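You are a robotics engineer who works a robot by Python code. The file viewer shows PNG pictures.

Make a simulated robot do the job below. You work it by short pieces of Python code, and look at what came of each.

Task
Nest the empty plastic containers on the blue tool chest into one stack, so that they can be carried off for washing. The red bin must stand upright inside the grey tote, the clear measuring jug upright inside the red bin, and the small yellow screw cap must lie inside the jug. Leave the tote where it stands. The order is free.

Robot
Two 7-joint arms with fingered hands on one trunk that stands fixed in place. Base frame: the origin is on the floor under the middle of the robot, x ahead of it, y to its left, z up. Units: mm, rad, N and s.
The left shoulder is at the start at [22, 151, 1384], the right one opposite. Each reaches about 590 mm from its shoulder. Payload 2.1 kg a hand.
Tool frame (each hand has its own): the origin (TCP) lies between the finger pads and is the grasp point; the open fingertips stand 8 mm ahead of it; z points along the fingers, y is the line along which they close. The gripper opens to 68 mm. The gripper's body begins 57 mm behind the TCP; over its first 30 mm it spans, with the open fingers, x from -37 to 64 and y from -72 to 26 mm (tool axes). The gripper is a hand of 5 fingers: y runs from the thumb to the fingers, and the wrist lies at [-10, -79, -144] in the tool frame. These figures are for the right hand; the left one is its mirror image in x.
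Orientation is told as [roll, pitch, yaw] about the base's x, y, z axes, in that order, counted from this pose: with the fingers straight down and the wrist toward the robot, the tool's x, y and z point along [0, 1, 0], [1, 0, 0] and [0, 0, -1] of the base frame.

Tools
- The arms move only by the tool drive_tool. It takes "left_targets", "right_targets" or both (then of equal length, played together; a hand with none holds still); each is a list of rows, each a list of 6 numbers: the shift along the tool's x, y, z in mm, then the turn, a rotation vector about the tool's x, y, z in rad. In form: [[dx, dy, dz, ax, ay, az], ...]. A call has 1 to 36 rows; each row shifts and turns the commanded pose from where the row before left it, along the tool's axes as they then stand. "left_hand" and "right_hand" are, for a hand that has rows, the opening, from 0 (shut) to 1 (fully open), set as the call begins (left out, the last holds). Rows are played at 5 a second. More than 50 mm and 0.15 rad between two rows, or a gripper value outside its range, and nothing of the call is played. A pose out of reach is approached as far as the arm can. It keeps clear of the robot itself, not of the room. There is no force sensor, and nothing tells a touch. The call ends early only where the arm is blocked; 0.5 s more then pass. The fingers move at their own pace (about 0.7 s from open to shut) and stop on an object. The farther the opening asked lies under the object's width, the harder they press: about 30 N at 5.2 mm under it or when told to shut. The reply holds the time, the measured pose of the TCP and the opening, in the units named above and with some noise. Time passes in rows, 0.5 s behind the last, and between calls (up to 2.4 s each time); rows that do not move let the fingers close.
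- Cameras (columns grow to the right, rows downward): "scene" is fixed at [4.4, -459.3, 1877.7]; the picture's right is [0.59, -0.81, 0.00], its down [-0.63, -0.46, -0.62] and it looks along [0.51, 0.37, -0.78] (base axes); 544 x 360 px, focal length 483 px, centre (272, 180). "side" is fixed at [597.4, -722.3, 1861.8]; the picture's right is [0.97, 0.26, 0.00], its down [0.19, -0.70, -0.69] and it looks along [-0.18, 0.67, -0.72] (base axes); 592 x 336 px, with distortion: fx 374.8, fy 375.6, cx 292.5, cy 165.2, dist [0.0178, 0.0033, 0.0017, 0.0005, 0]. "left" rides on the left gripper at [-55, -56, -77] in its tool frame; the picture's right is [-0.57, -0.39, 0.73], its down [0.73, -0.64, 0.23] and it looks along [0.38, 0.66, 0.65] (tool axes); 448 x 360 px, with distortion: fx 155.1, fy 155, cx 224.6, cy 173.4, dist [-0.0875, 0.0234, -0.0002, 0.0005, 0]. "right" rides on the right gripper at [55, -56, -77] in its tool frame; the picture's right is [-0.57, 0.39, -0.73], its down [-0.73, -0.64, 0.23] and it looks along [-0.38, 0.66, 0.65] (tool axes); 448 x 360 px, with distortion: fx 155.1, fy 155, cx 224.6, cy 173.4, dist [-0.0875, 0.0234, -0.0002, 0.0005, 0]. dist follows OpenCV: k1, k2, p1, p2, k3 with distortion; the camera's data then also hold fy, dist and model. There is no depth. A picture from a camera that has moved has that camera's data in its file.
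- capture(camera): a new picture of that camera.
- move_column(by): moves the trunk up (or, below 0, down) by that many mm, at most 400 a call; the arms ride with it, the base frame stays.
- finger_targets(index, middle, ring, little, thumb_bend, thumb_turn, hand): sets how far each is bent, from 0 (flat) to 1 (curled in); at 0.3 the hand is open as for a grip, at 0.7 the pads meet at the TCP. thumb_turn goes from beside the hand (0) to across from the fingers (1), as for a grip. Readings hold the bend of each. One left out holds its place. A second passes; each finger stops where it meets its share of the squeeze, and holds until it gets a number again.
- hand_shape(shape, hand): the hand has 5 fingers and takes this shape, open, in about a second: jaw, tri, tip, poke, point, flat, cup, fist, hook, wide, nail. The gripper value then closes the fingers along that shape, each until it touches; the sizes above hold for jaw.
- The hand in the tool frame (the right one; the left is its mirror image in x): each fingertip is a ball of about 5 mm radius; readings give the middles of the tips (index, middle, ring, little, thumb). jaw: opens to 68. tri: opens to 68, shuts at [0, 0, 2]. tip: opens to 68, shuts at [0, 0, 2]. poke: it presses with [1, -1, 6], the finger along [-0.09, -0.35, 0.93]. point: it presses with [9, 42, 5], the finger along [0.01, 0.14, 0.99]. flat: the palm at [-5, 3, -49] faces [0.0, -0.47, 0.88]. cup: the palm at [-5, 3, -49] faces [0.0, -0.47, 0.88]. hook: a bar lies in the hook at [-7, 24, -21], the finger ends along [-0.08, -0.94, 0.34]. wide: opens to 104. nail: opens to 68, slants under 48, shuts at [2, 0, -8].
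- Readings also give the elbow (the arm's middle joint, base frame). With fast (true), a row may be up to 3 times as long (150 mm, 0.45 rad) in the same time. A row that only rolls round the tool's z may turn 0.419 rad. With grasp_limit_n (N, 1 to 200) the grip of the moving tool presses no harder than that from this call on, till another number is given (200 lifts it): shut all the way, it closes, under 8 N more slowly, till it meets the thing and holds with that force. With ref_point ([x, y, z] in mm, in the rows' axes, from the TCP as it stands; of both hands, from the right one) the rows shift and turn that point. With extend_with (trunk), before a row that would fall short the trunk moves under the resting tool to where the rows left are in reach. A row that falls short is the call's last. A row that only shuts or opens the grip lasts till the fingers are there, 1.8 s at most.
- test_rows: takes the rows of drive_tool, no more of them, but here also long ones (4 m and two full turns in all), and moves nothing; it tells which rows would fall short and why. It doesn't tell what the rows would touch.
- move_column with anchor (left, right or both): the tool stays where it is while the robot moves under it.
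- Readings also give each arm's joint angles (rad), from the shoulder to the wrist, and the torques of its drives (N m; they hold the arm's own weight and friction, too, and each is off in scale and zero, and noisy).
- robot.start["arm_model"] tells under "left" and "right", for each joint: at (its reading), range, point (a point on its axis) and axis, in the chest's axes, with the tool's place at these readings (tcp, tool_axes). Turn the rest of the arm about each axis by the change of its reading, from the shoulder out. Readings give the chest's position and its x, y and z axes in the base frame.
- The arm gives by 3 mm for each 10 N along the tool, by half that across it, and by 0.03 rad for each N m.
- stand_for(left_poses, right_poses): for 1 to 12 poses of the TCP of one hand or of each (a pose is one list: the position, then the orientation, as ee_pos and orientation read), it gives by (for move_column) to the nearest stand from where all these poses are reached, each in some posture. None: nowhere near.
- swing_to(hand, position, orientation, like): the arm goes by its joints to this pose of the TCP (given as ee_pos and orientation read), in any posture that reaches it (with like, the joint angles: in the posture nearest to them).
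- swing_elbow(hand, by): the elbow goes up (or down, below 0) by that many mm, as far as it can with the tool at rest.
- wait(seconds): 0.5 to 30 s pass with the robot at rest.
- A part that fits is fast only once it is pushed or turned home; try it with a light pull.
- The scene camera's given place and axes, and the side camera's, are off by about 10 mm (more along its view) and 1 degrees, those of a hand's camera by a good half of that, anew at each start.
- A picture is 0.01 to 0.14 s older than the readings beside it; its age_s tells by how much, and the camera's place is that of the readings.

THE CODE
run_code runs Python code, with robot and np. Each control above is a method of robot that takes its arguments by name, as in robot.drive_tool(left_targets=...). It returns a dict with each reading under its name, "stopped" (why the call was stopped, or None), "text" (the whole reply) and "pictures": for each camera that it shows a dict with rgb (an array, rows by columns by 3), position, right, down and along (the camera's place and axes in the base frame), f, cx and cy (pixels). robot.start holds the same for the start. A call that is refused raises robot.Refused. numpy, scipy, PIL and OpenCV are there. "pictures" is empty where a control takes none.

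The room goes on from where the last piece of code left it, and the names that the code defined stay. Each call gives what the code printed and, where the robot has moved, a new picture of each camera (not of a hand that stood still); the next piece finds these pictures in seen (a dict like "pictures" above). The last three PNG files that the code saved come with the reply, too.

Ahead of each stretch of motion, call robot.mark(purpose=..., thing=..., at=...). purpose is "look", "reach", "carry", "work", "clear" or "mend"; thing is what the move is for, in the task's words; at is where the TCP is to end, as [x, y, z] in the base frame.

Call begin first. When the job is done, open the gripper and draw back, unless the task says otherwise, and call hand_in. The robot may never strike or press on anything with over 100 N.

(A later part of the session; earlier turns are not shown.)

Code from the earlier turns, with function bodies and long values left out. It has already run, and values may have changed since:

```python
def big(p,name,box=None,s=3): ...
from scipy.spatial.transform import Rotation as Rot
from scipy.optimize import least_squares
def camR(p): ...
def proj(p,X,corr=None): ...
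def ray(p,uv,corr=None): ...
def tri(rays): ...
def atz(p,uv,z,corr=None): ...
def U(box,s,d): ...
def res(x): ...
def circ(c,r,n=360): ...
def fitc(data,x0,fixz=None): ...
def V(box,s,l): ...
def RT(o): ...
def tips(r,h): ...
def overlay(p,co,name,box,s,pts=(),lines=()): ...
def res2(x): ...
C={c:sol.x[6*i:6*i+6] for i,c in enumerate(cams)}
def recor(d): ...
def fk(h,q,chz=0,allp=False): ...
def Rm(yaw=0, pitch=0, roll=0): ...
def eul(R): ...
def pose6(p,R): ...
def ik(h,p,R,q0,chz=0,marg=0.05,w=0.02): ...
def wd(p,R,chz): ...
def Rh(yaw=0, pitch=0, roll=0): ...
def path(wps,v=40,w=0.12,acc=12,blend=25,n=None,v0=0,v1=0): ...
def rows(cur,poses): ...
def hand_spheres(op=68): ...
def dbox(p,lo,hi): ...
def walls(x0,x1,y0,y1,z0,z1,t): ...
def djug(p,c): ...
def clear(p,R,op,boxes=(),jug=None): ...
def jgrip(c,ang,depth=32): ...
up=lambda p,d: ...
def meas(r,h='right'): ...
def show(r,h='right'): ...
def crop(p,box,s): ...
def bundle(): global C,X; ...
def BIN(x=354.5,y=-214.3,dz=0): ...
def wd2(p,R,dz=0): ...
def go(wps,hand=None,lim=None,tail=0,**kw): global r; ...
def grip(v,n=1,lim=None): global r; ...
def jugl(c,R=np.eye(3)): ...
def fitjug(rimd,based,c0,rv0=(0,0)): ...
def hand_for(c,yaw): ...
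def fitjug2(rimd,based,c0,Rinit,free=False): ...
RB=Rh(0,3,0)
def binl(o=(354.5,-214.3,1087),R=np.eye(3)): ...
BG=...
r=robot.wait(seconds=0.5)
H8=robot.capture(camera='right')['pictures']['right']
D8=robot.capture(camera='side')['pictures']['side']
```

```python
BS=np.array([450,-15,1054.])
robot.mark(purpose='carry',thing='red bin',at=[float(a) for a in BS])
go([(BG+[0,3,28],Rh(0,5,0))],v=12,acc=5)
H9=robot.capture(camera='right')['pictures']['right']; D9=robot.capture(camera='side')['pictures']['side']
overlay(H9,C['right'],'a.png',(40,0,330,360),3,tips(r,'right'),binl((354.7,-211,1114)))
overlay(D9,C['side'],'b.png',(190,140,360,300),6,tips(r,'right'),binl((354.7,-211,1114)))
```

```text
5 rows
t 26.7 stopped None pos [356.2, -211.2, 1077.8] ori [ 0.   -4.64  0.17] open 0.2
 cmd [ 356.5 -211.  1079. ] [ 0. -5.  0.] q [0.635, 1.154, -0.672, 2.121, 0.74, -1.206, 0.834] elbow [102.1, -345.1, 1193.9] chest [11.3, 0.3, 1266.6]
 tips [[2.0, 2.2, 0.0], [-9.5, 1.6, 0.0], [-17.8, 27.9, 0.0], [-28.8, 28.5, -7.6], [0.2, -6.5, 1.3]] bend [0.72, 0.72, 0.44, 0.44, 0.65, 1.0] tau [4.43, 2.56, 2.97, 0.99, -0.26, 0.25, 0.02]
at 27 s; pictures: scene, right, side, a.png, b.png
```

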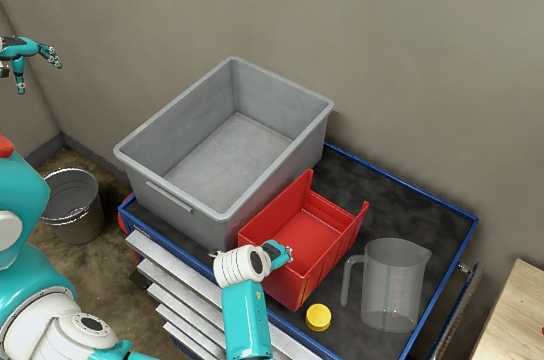

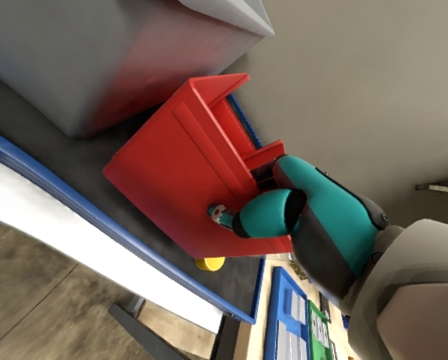

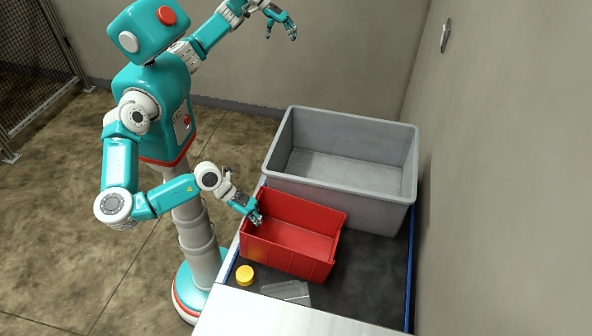

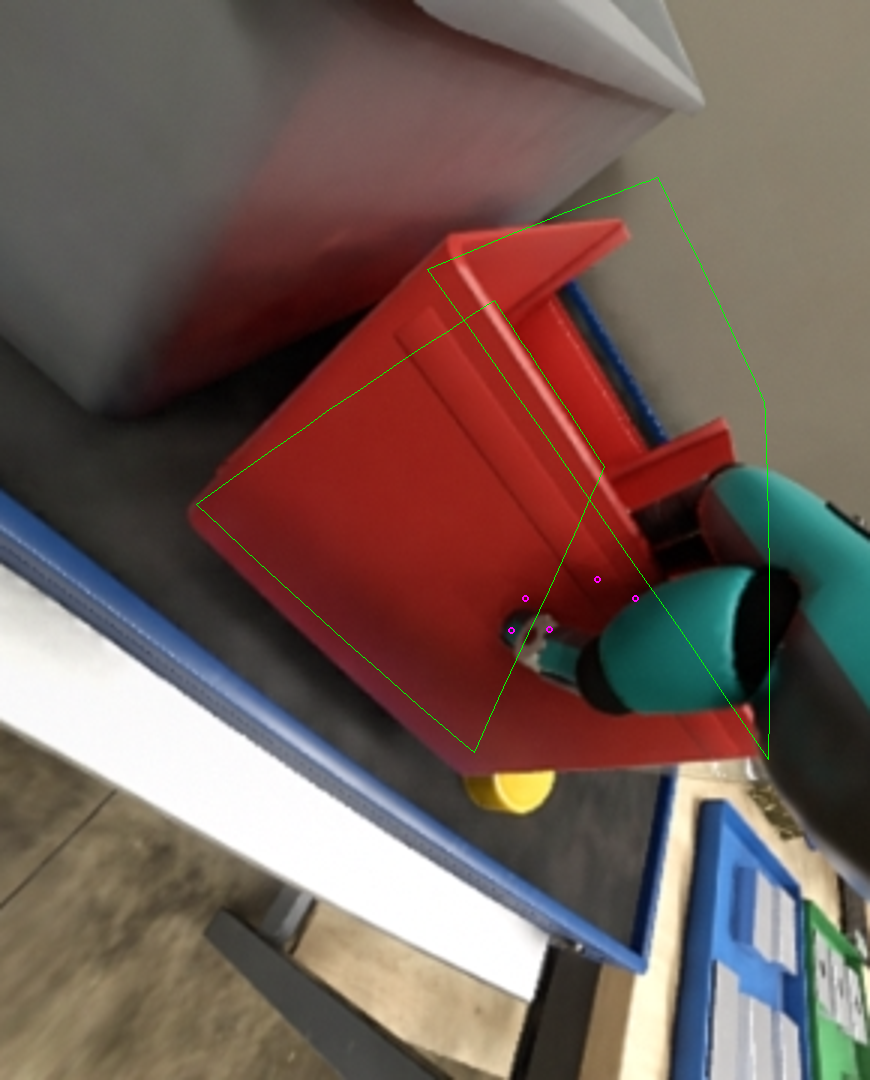

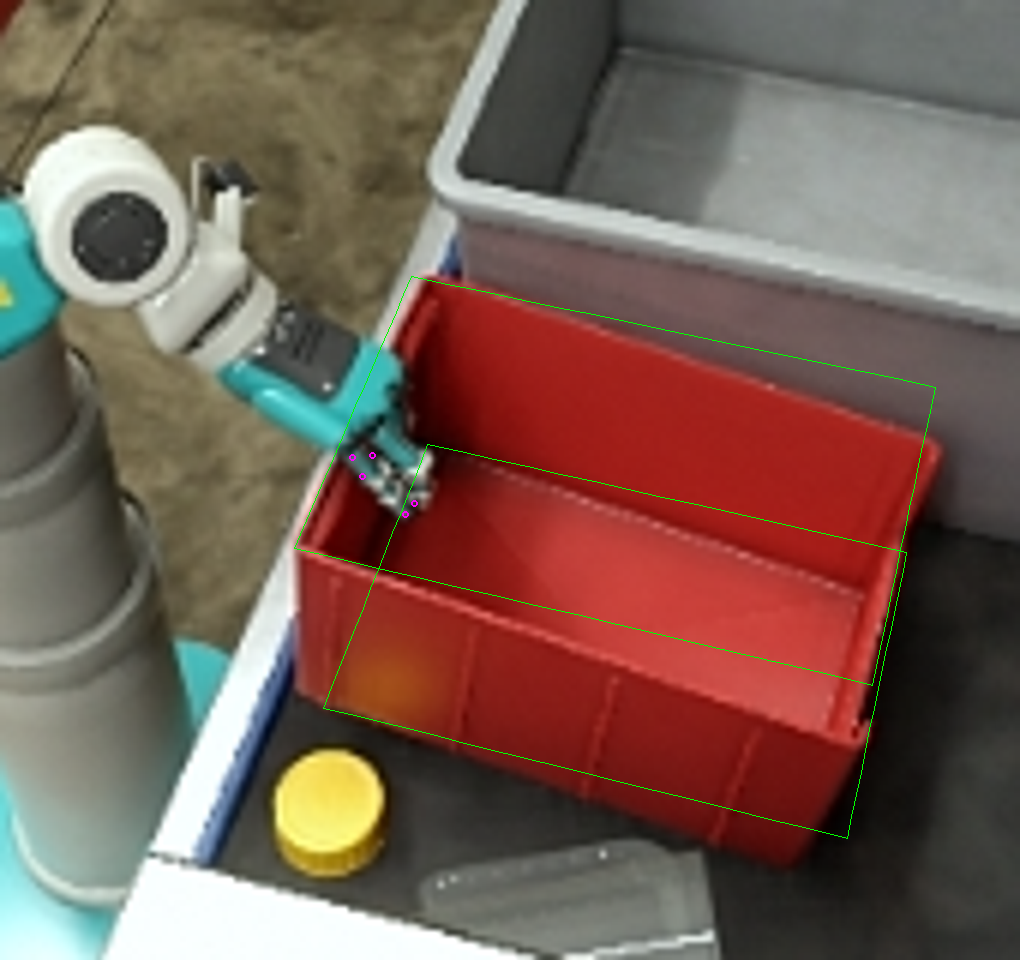

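```python
go([(BG+[4,3,55],Rh(0,15,0))],v=12,w=0.07,acc=5)
def fitbin(data,o0,rv0=(0,0,0)):
    L={'NL':(0,72,0),'NR':(0,-72,0),'FL':(230,70.6,0),'FR':(230,-70.6,0),'NRb':(2,-72,-120),'FRb':(226,-72,-120),'NLb':(2,72,-120),'fFL':(225,68,-119)}
    def f(x):
        R=Rot.from_rotvec(x[3:]/100).as_matrix()
        return np.concatenate([proj(p,R@np.array(L[k])+x[:3],co)[0]-u for p,co,d in data for k,u in d.items()])
    s=least_squares(f,np.r_[o0,np.array(rv0)*100],loss='soft_l1'); R=Rot.from_rotvec(s.x[3:]/100)
    print('bin',s.x[:3],'rpy',R.as_euler('xyz',degrees=True),'rms',np.sqrt(np.mean(s.fun**2)),'far bottom',R.apply([228,0,-122])+s.x[:3]); return s.x[:3],R.as_matrix()
H9=robot.capture(camera='right')['pictures']['right']; D9=robot.capture(camera='side')['pictures']['side'];S9=robot.capture(camera='scene')['pictures']['scene']
big(H9,'a.png',(40,0,330,360),3);big(D9,'b.png',(190,140,360,300),6);big(S9,'c.png',(210,130,390,330),6)
```

```text
5 rows
t 28.2 stopped None pos [359.4, -210.0, 1104.2] ori [ -0.11 -15.01   0.06] open 0.2
 cmd [ 360.5 -211.  1106. ] [ -0. -15.   0.] q [0.569, 1.23, -0.613, 2.236, 0.6, -1.117, 0.955] elbow [90.0, -352.0, 1201.3] chest [11.3, 0.1, 1266.6]
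 tips [[3.3, 7.8, 1.9], [-6.9, 4.6, 1.0], [-17.8, 27.9, 0.0], [-27.7, 29.0, -9.0], [-3.1, -6.7, 1.6]] bend [0.67, 0.71, 0.44, 0.44, 0.67, 1.0] tau [4.04, 2.7, 3.11, 1.02, -0.5, 0.49, 0.06]
at 28 s; pictures: scene, right, side, a.png, b.png, c.png
```

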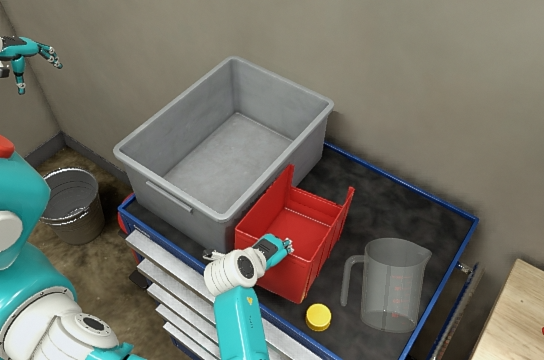

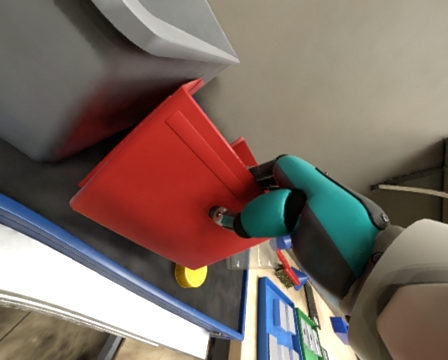

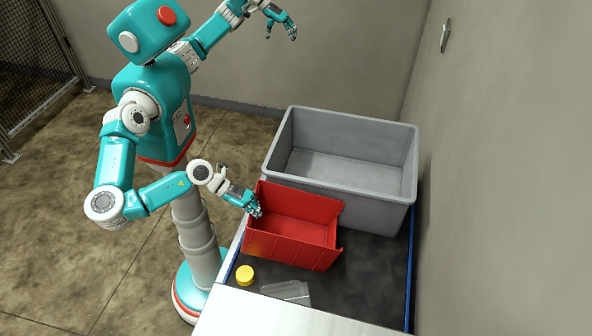

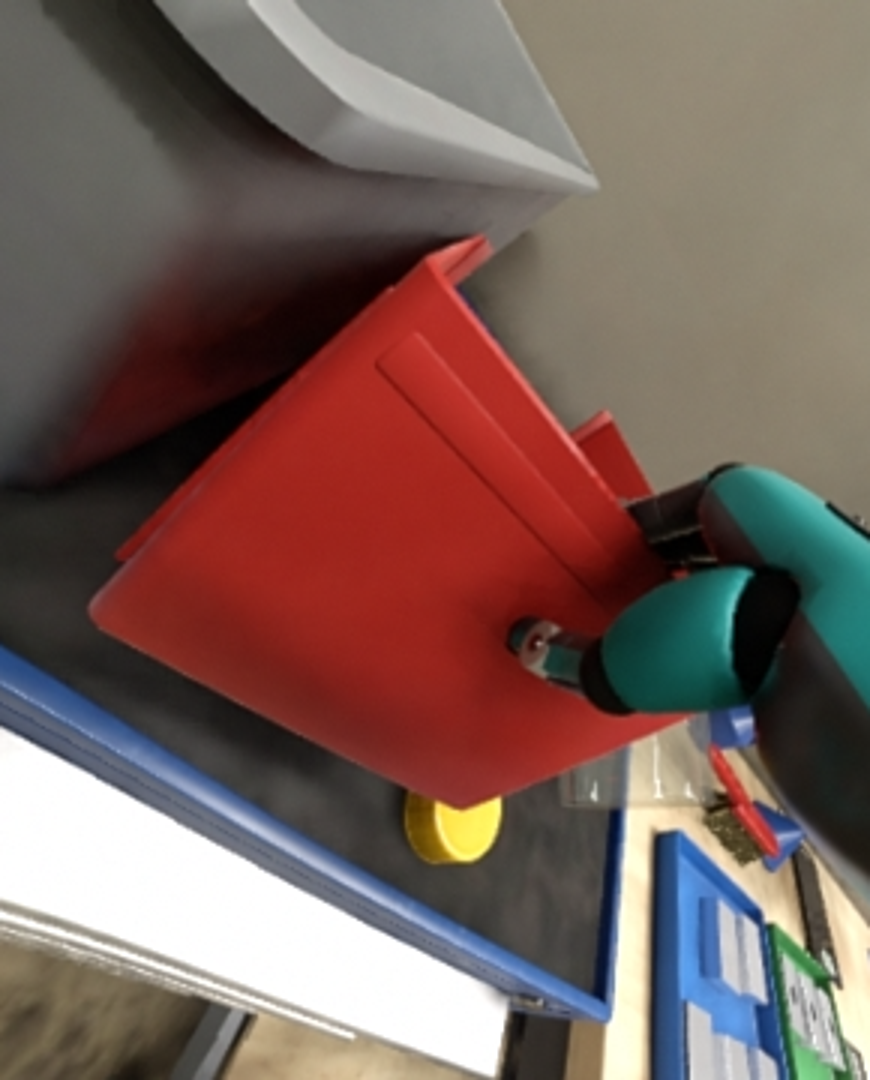

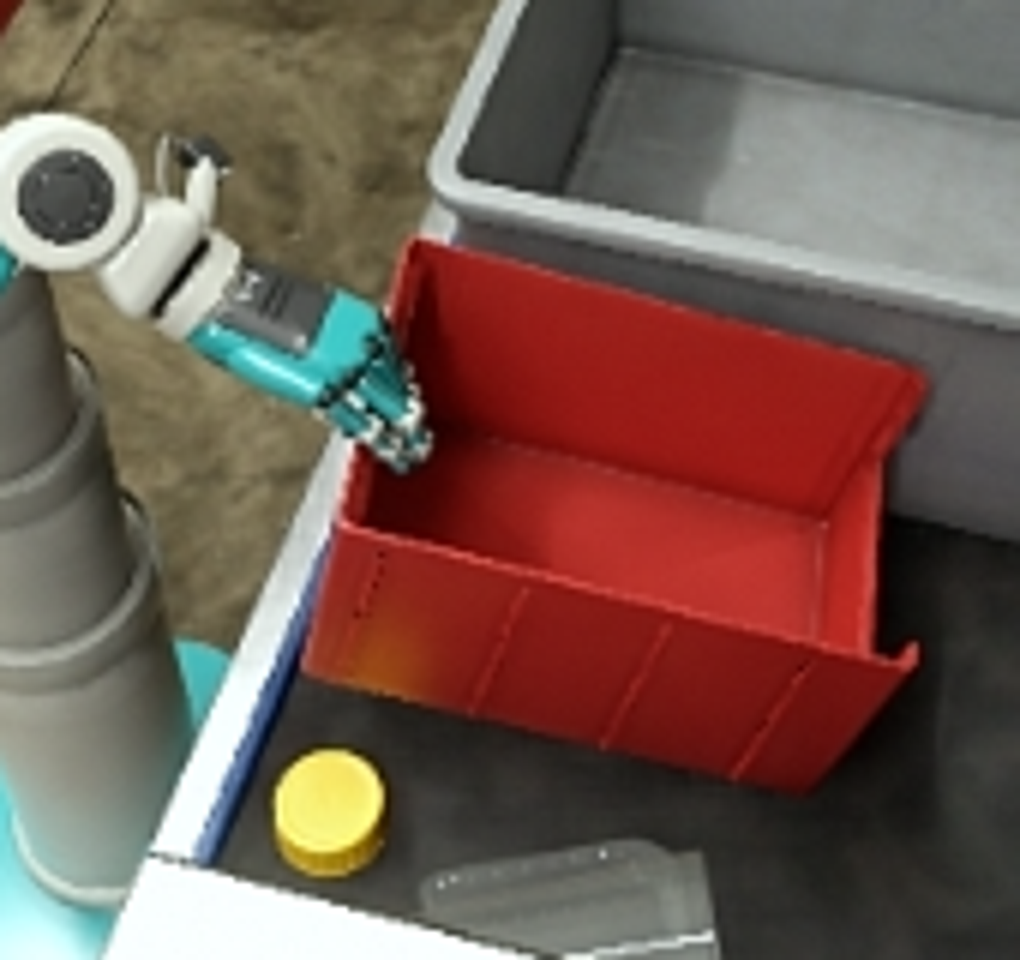

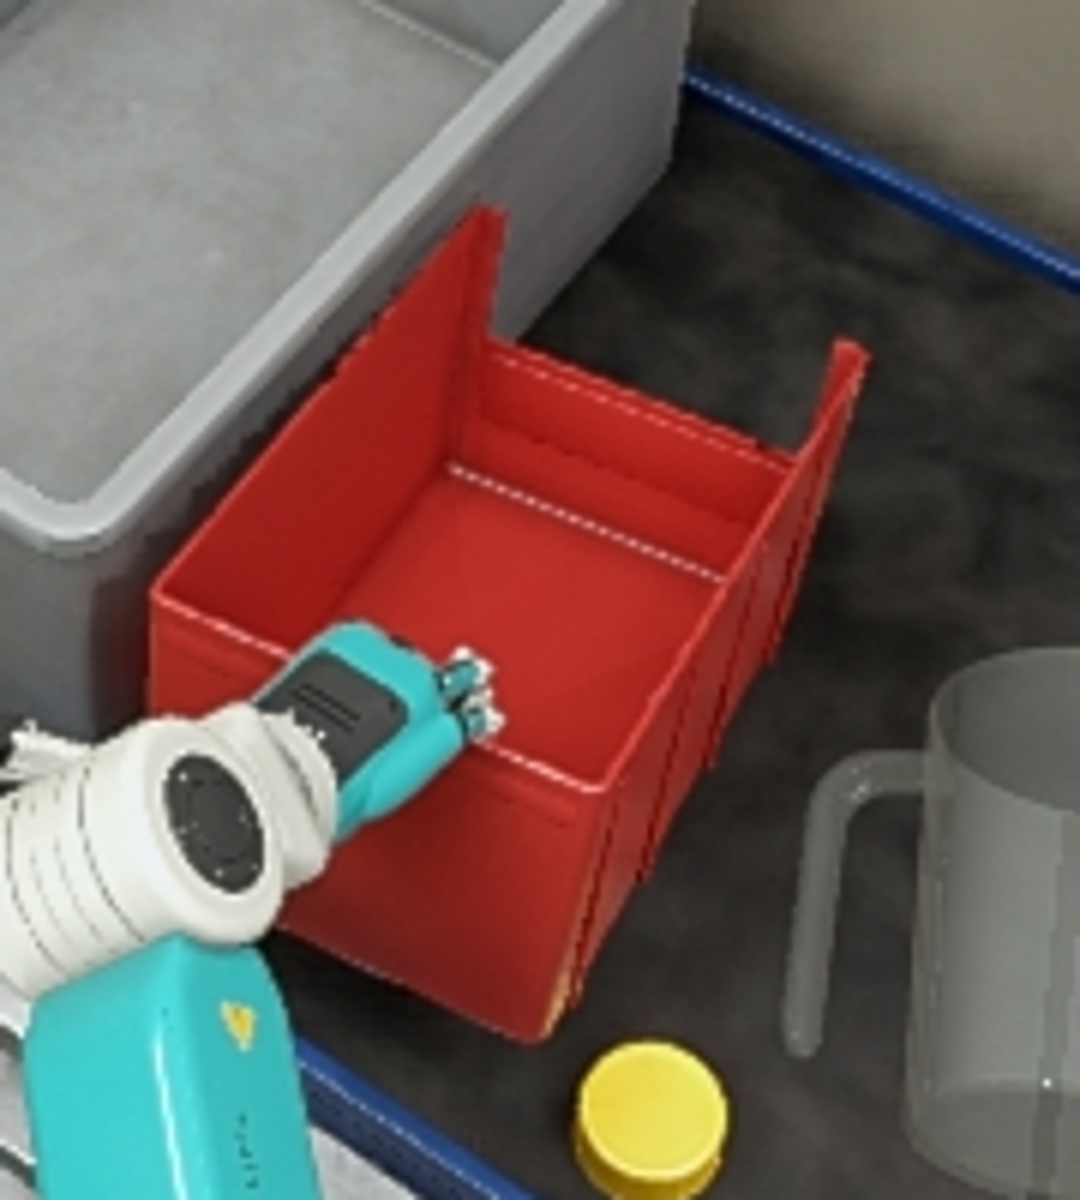

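```python
ob,Rb=fitbin([(S9,C['scene'],U((210,130),6,dict(NL=(156,594),NR=(598,787),FL=(482,208),FR=(865,355),NRb=(538,1043),fFL=(450,466)))),
(D9,C['side'],U((190,140),6,dict(NL=(413,243),NR=(340,523),FL=(924,373),FR=(908,668),NRb=(305,672),FRb=(808,793)))),
(H9,C['right'],U((40,0),3,dict(NL=(428,260),NLb=(92,612),NRb=(462,806),FL=(482,238))))],[365,-210,1140])
pm,Rmz=meas(r); print('rim in tool',Rmz.T@(ob-pm),'TCP in bin',Rb.T@(pm-ob))
for k,v in {'FL':(230,72,0),'FLb':(230,72,-122),'FRb':(230,-72,-122),'NRb':(0,-72,-122)}.items(): print(k,Rb@np.array(v)+ob)
```

```text
bin [ 366.71 -208.74 1137.66] rpy [-1.16 13.81  7.92] rms 1.1877623827113277 far bottom [ 557.52 -184.68  964.8 ]
rim in tool [  1.19  15.73 -30.43] TCP in bin [  0.78   0.46 -34.26]
FL [ 577.67 -106.7  1081.36]
FLb [ 549.18 -113.17  962.91]
FRb [ 569.72 -255.67  965.74]
NRb [ 348.49 -286.46 1020.63]
at 28 s; pictures: none, as the robot has not moved
```

```python
r=robot.finger_targets(ring=0.71,little=0.68,hand='right'); show(r)
r=robot.wait(seconds=0.6); show(r)
H9=robot.capture(camera='right')['pictures']['right']; D9=robot.capture(camera='side')['pictures']['side'];S9=robot.capture(camera='scene')['pictures']['scene']
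overlay(H9,C['right'],'a.png',(40,0,330,360),3,tips(r,'right'),binl(ob,Rb));overlay(D9,C['side'],'b.png',(190,140,360,300),6,(),binl(ob,Rb));overlay(S9,C['scene'],'c.png',(210,130,390,330),6,(),binl(ob,Rb))
```

```text
t 29.6 stopped None pos [359.3, -209.6, 1104.4] ori [ -0.06 -15.36   0.17] open 0.2
 cmd [ 360.5 -211.  1106. ] [ -0. -15.   0.] q [0.564, 1.232, -0.613, 2.238, 0.592, -1.11, 0.958] elbow [90.0, -352.0, 1201.3] chest [10.9, 0.3, 1266.6]
 tips [[0.5, 5.6, -0.1], [-8.0, 4.0, 0.8], [-18.0, 4.5, -0.2], [-28.0, 19.4, -7.1], [-2.9, -7.2, 1.8]] bend [0.71, 0.71, 0.7, 0.54, 0.69, 1.0] tau [4.2, 2.66, 2.83, 0.42, -0.38, 0.3, -0.01]
t 30.2 stopped None pos [359.5, -209.5, 1104.3] ori [  0.   -15.36   0.17] open 2.3
 cmd [ 360.5 -211.  1106. ] [ -0. -15.   0.] q [0.564, 1.232, -0.613, 2.238, 0.592, -1.108, 0.96] elbow [90.0, -352.0, 1201.3] chest [11.1, 0.3, 1266.6]
 tips [[0.5, 5.6, -0.1], [-9.4, 2.5, -1.3], [-18.2, 2.3, -1.1], [-28.7, 14.9, -6.9], [-4.1, -10.3, 3.3]] bend [0.71, 0.72, 0.71, 0.59, 0.7, 1.0] tau [3.7, 3.43, 2.93, 0.77, -0.37, 0.26, 0.0]
at 30 s; pictures: scene, side, a.png, b.png, c.png
```

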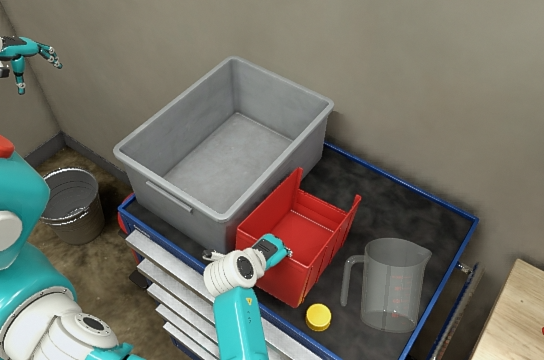

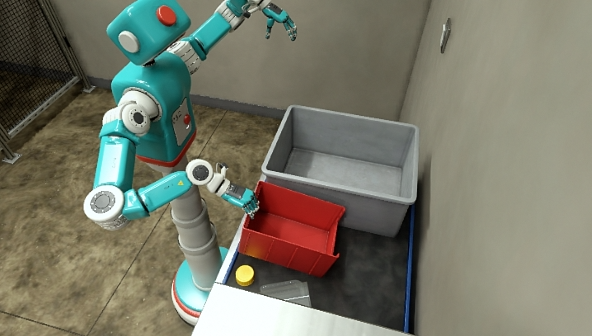

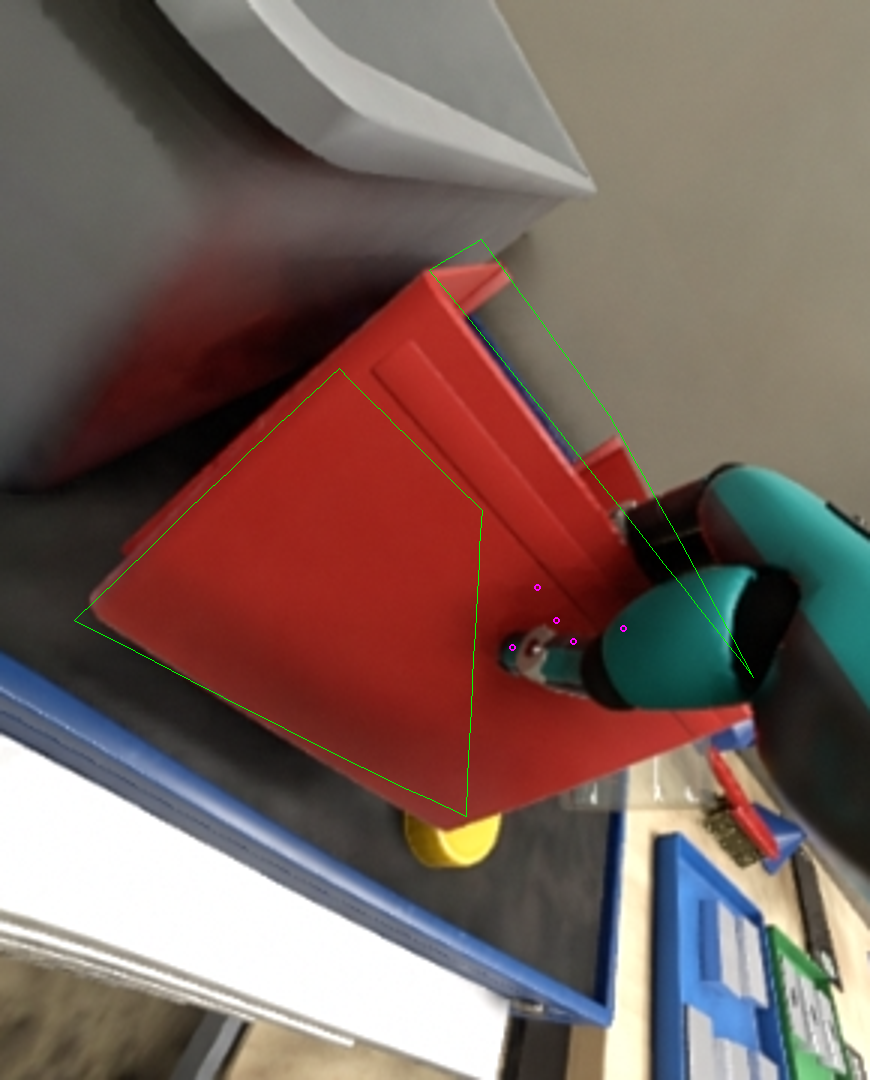

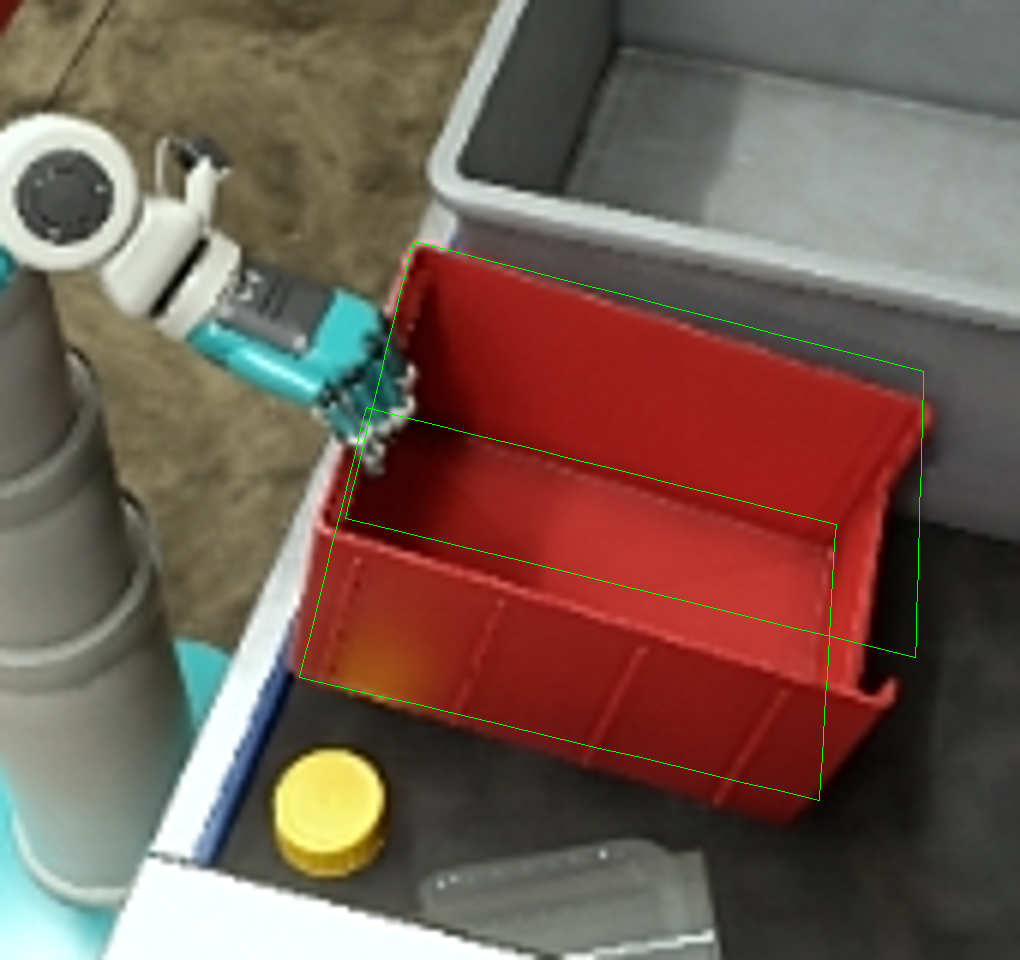

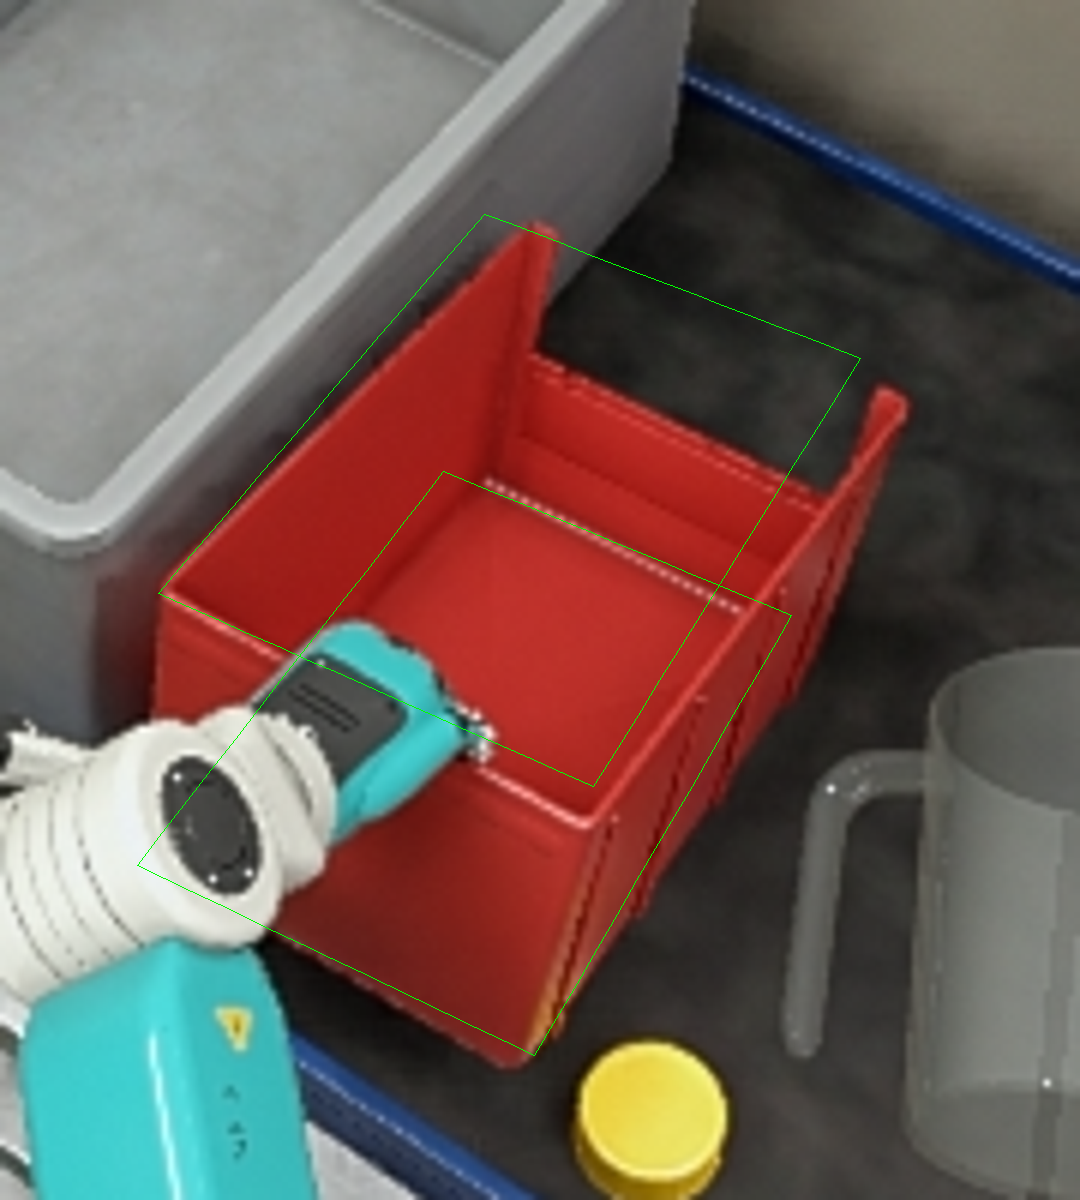

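```python
r=robot.finger_targets(index=0.80,middle=0.78,thumb_bend=0.85,hand='right'); show(r)
r=robot.wait(seconds=0.6); show(r)
H9=robot.capture(camera='right')['pictures']['right']; D9=robot.capture(camera='side')['pictures']['side'];S9=robot.capture(camera='scene')['pictures']['scene']
overlay(H9,C['right'],'a.png',(40,0,330,360),3,tips(r,'right'),binl(ob,Rb));overlay(D9,C['side'],'b.png',(190,140,360,300),6,(),binl(ob,Rb));overlay(S9,C['scene'],'c.png',(210,130,390,330),6,(),binl(ob,Rb))
```

```text
t 31.2 stopped None pos [359.0, -210.2, 1104.5] ori [ -0.06 -15.01  -0.06] open 0.0
 cmd [ 360.5 -211.  1106. ] [ -0. -15.   0.] q [0.567, 1.234, -0.613, 2.238, 0.6, -1.114, 0.956] elbow [91.2, -353.0, 1202.1] chest [11.1, 0.1, 1266.6]
 tips [[5.1, 0.5, -3.4], [-6.3, 1.4, -3.3], [-17.6, 4.1, -1.0], [-28.2, 13.7, -6.2], [-4.0, -9.9, 1.7]] bend [0.75, 0.74, 0.71, 0.6, 0.68, 1.0] tau [4.61, 2.65, 2.91, 0.69, -0.52, 0.43, -0.01]
t 31.8 stopped None pos [359.1, -210.1, 1104.4] ori [ -0.06 -15.01  -0.06] open 0.0
 cmd [ 360.5 -211.  1106. ] [ -0. -15.   0.] q [0.567, 1.234, -0.613, 2.238, 0.6, -1.115, 0.955] elbow [91.2, -353.0, 1202.1] chest [11.3, 0.1, 1266.6]
 tips [[5.1, 0.5, -3.4], [-6.3, 1.4, -3.3], [-17.6, 4.1, -1.0], [-28.2, 13.7, -6.2], [-4.0, -9.9, 1.7]] bend [0.75, 0.74, 0.71, 0.6, 0.68, 1.0] tau [4.07, 3.15, 3.2, 0.91, -0.46, 0.47, 0.04]
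at 32 s; pictures: scene, side, a.png, b.png, c.png
```

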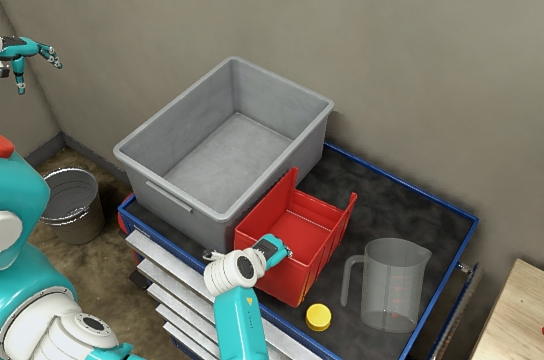

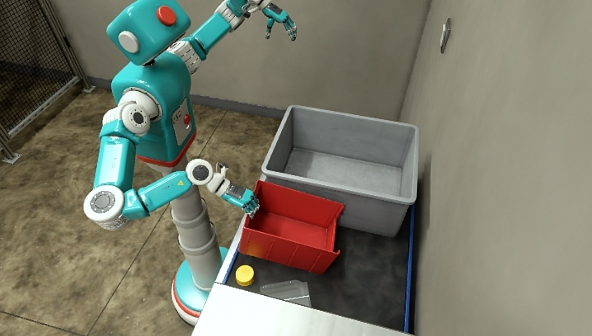

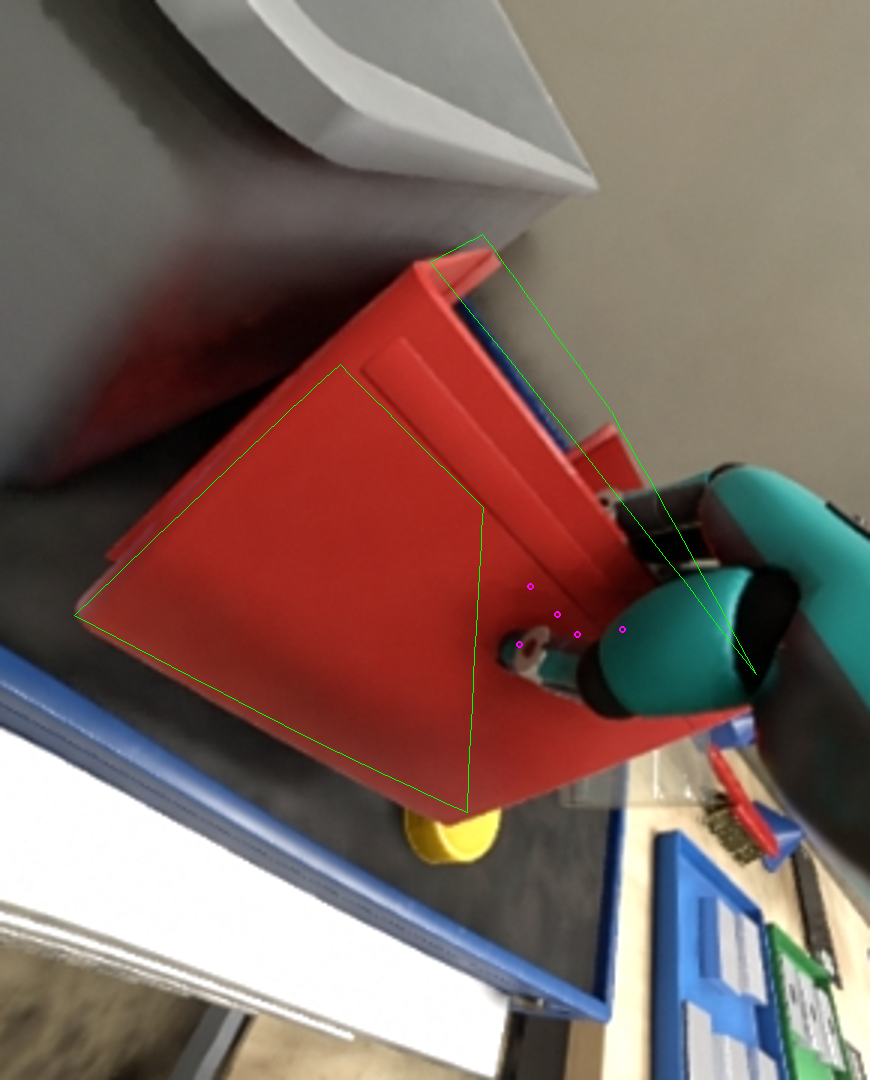

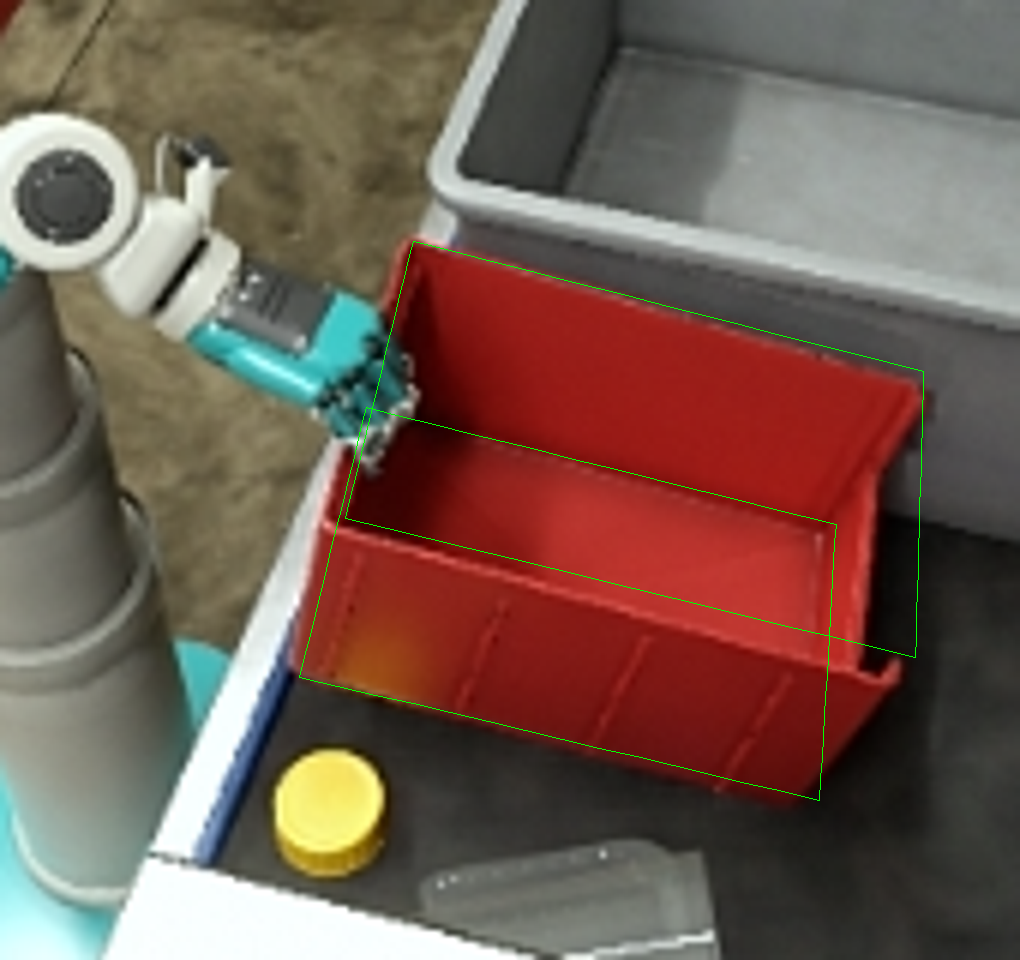

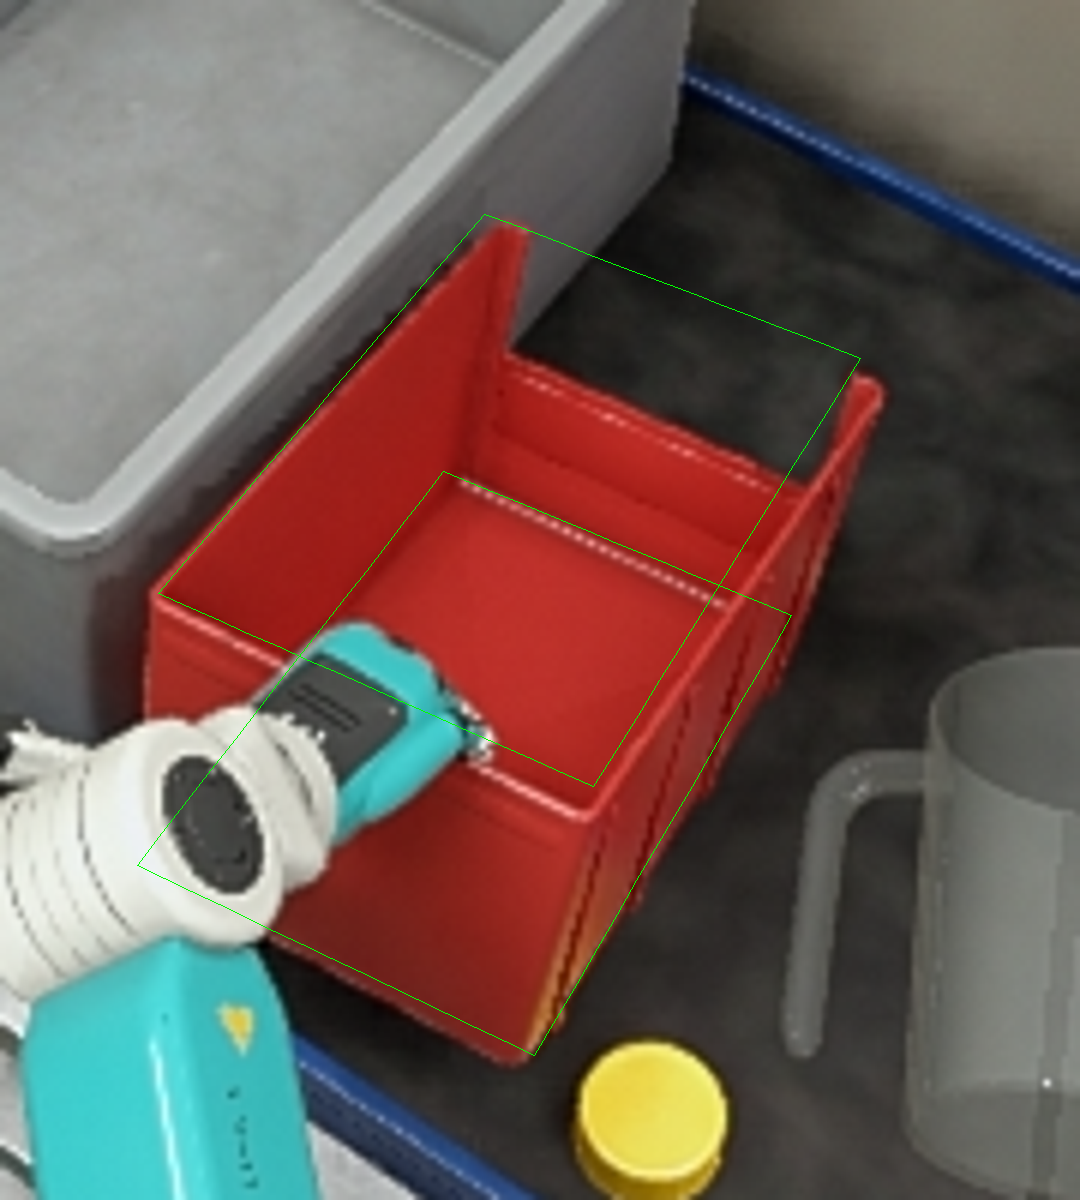

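```python
go([(BG+[4,0,85],Rh(-5,17,0))],v=12,w=0.05,acc=5)
H9=robot.capture(camera='right')['pictures']['right']; D9=robot.capture(camera='side')['pictures']['side'];S9=robot.capture(camera='scene')['pictures']['scene']
big(H9,'a.png',(40,0,330,360),3);big(D9,'b.png',(190,140,360,300),6);big(S9,'c.png',(210,130,390,330),6)
```

```text
5 rows
t 33.1 stopped None pos [360.3, -213.7, 1134.6] ori [ -0.23 -16.96  -4.76] open 0.6
 cmd [ 360.5 -214.  1136. ] [ -0. -17.  -5.] q [0.644, 1.218, -0.571, 2.293, 0.611, -1.274, 1.009] elbow [96.9, -349.9, 1204.3] chest [11.5, 0.1, 1266.6]
 tips [[5.1, 0.5, -3.4], [-6.3, 1.4, -3.3], [-17.6, 4.1, -1.0], [-29.5, 12.6, -8.4], [-2.9, -12.1, 3.0]] bend [0.75, 0.74, 0.71, 0.63, 0.67, 1.0] tau [4.59, 3.28, 3.51, 1.04, -0.71, 0.51, 0.08]
at 33 s; pictures: scene, right, side, a.png, b.png, c.png
```

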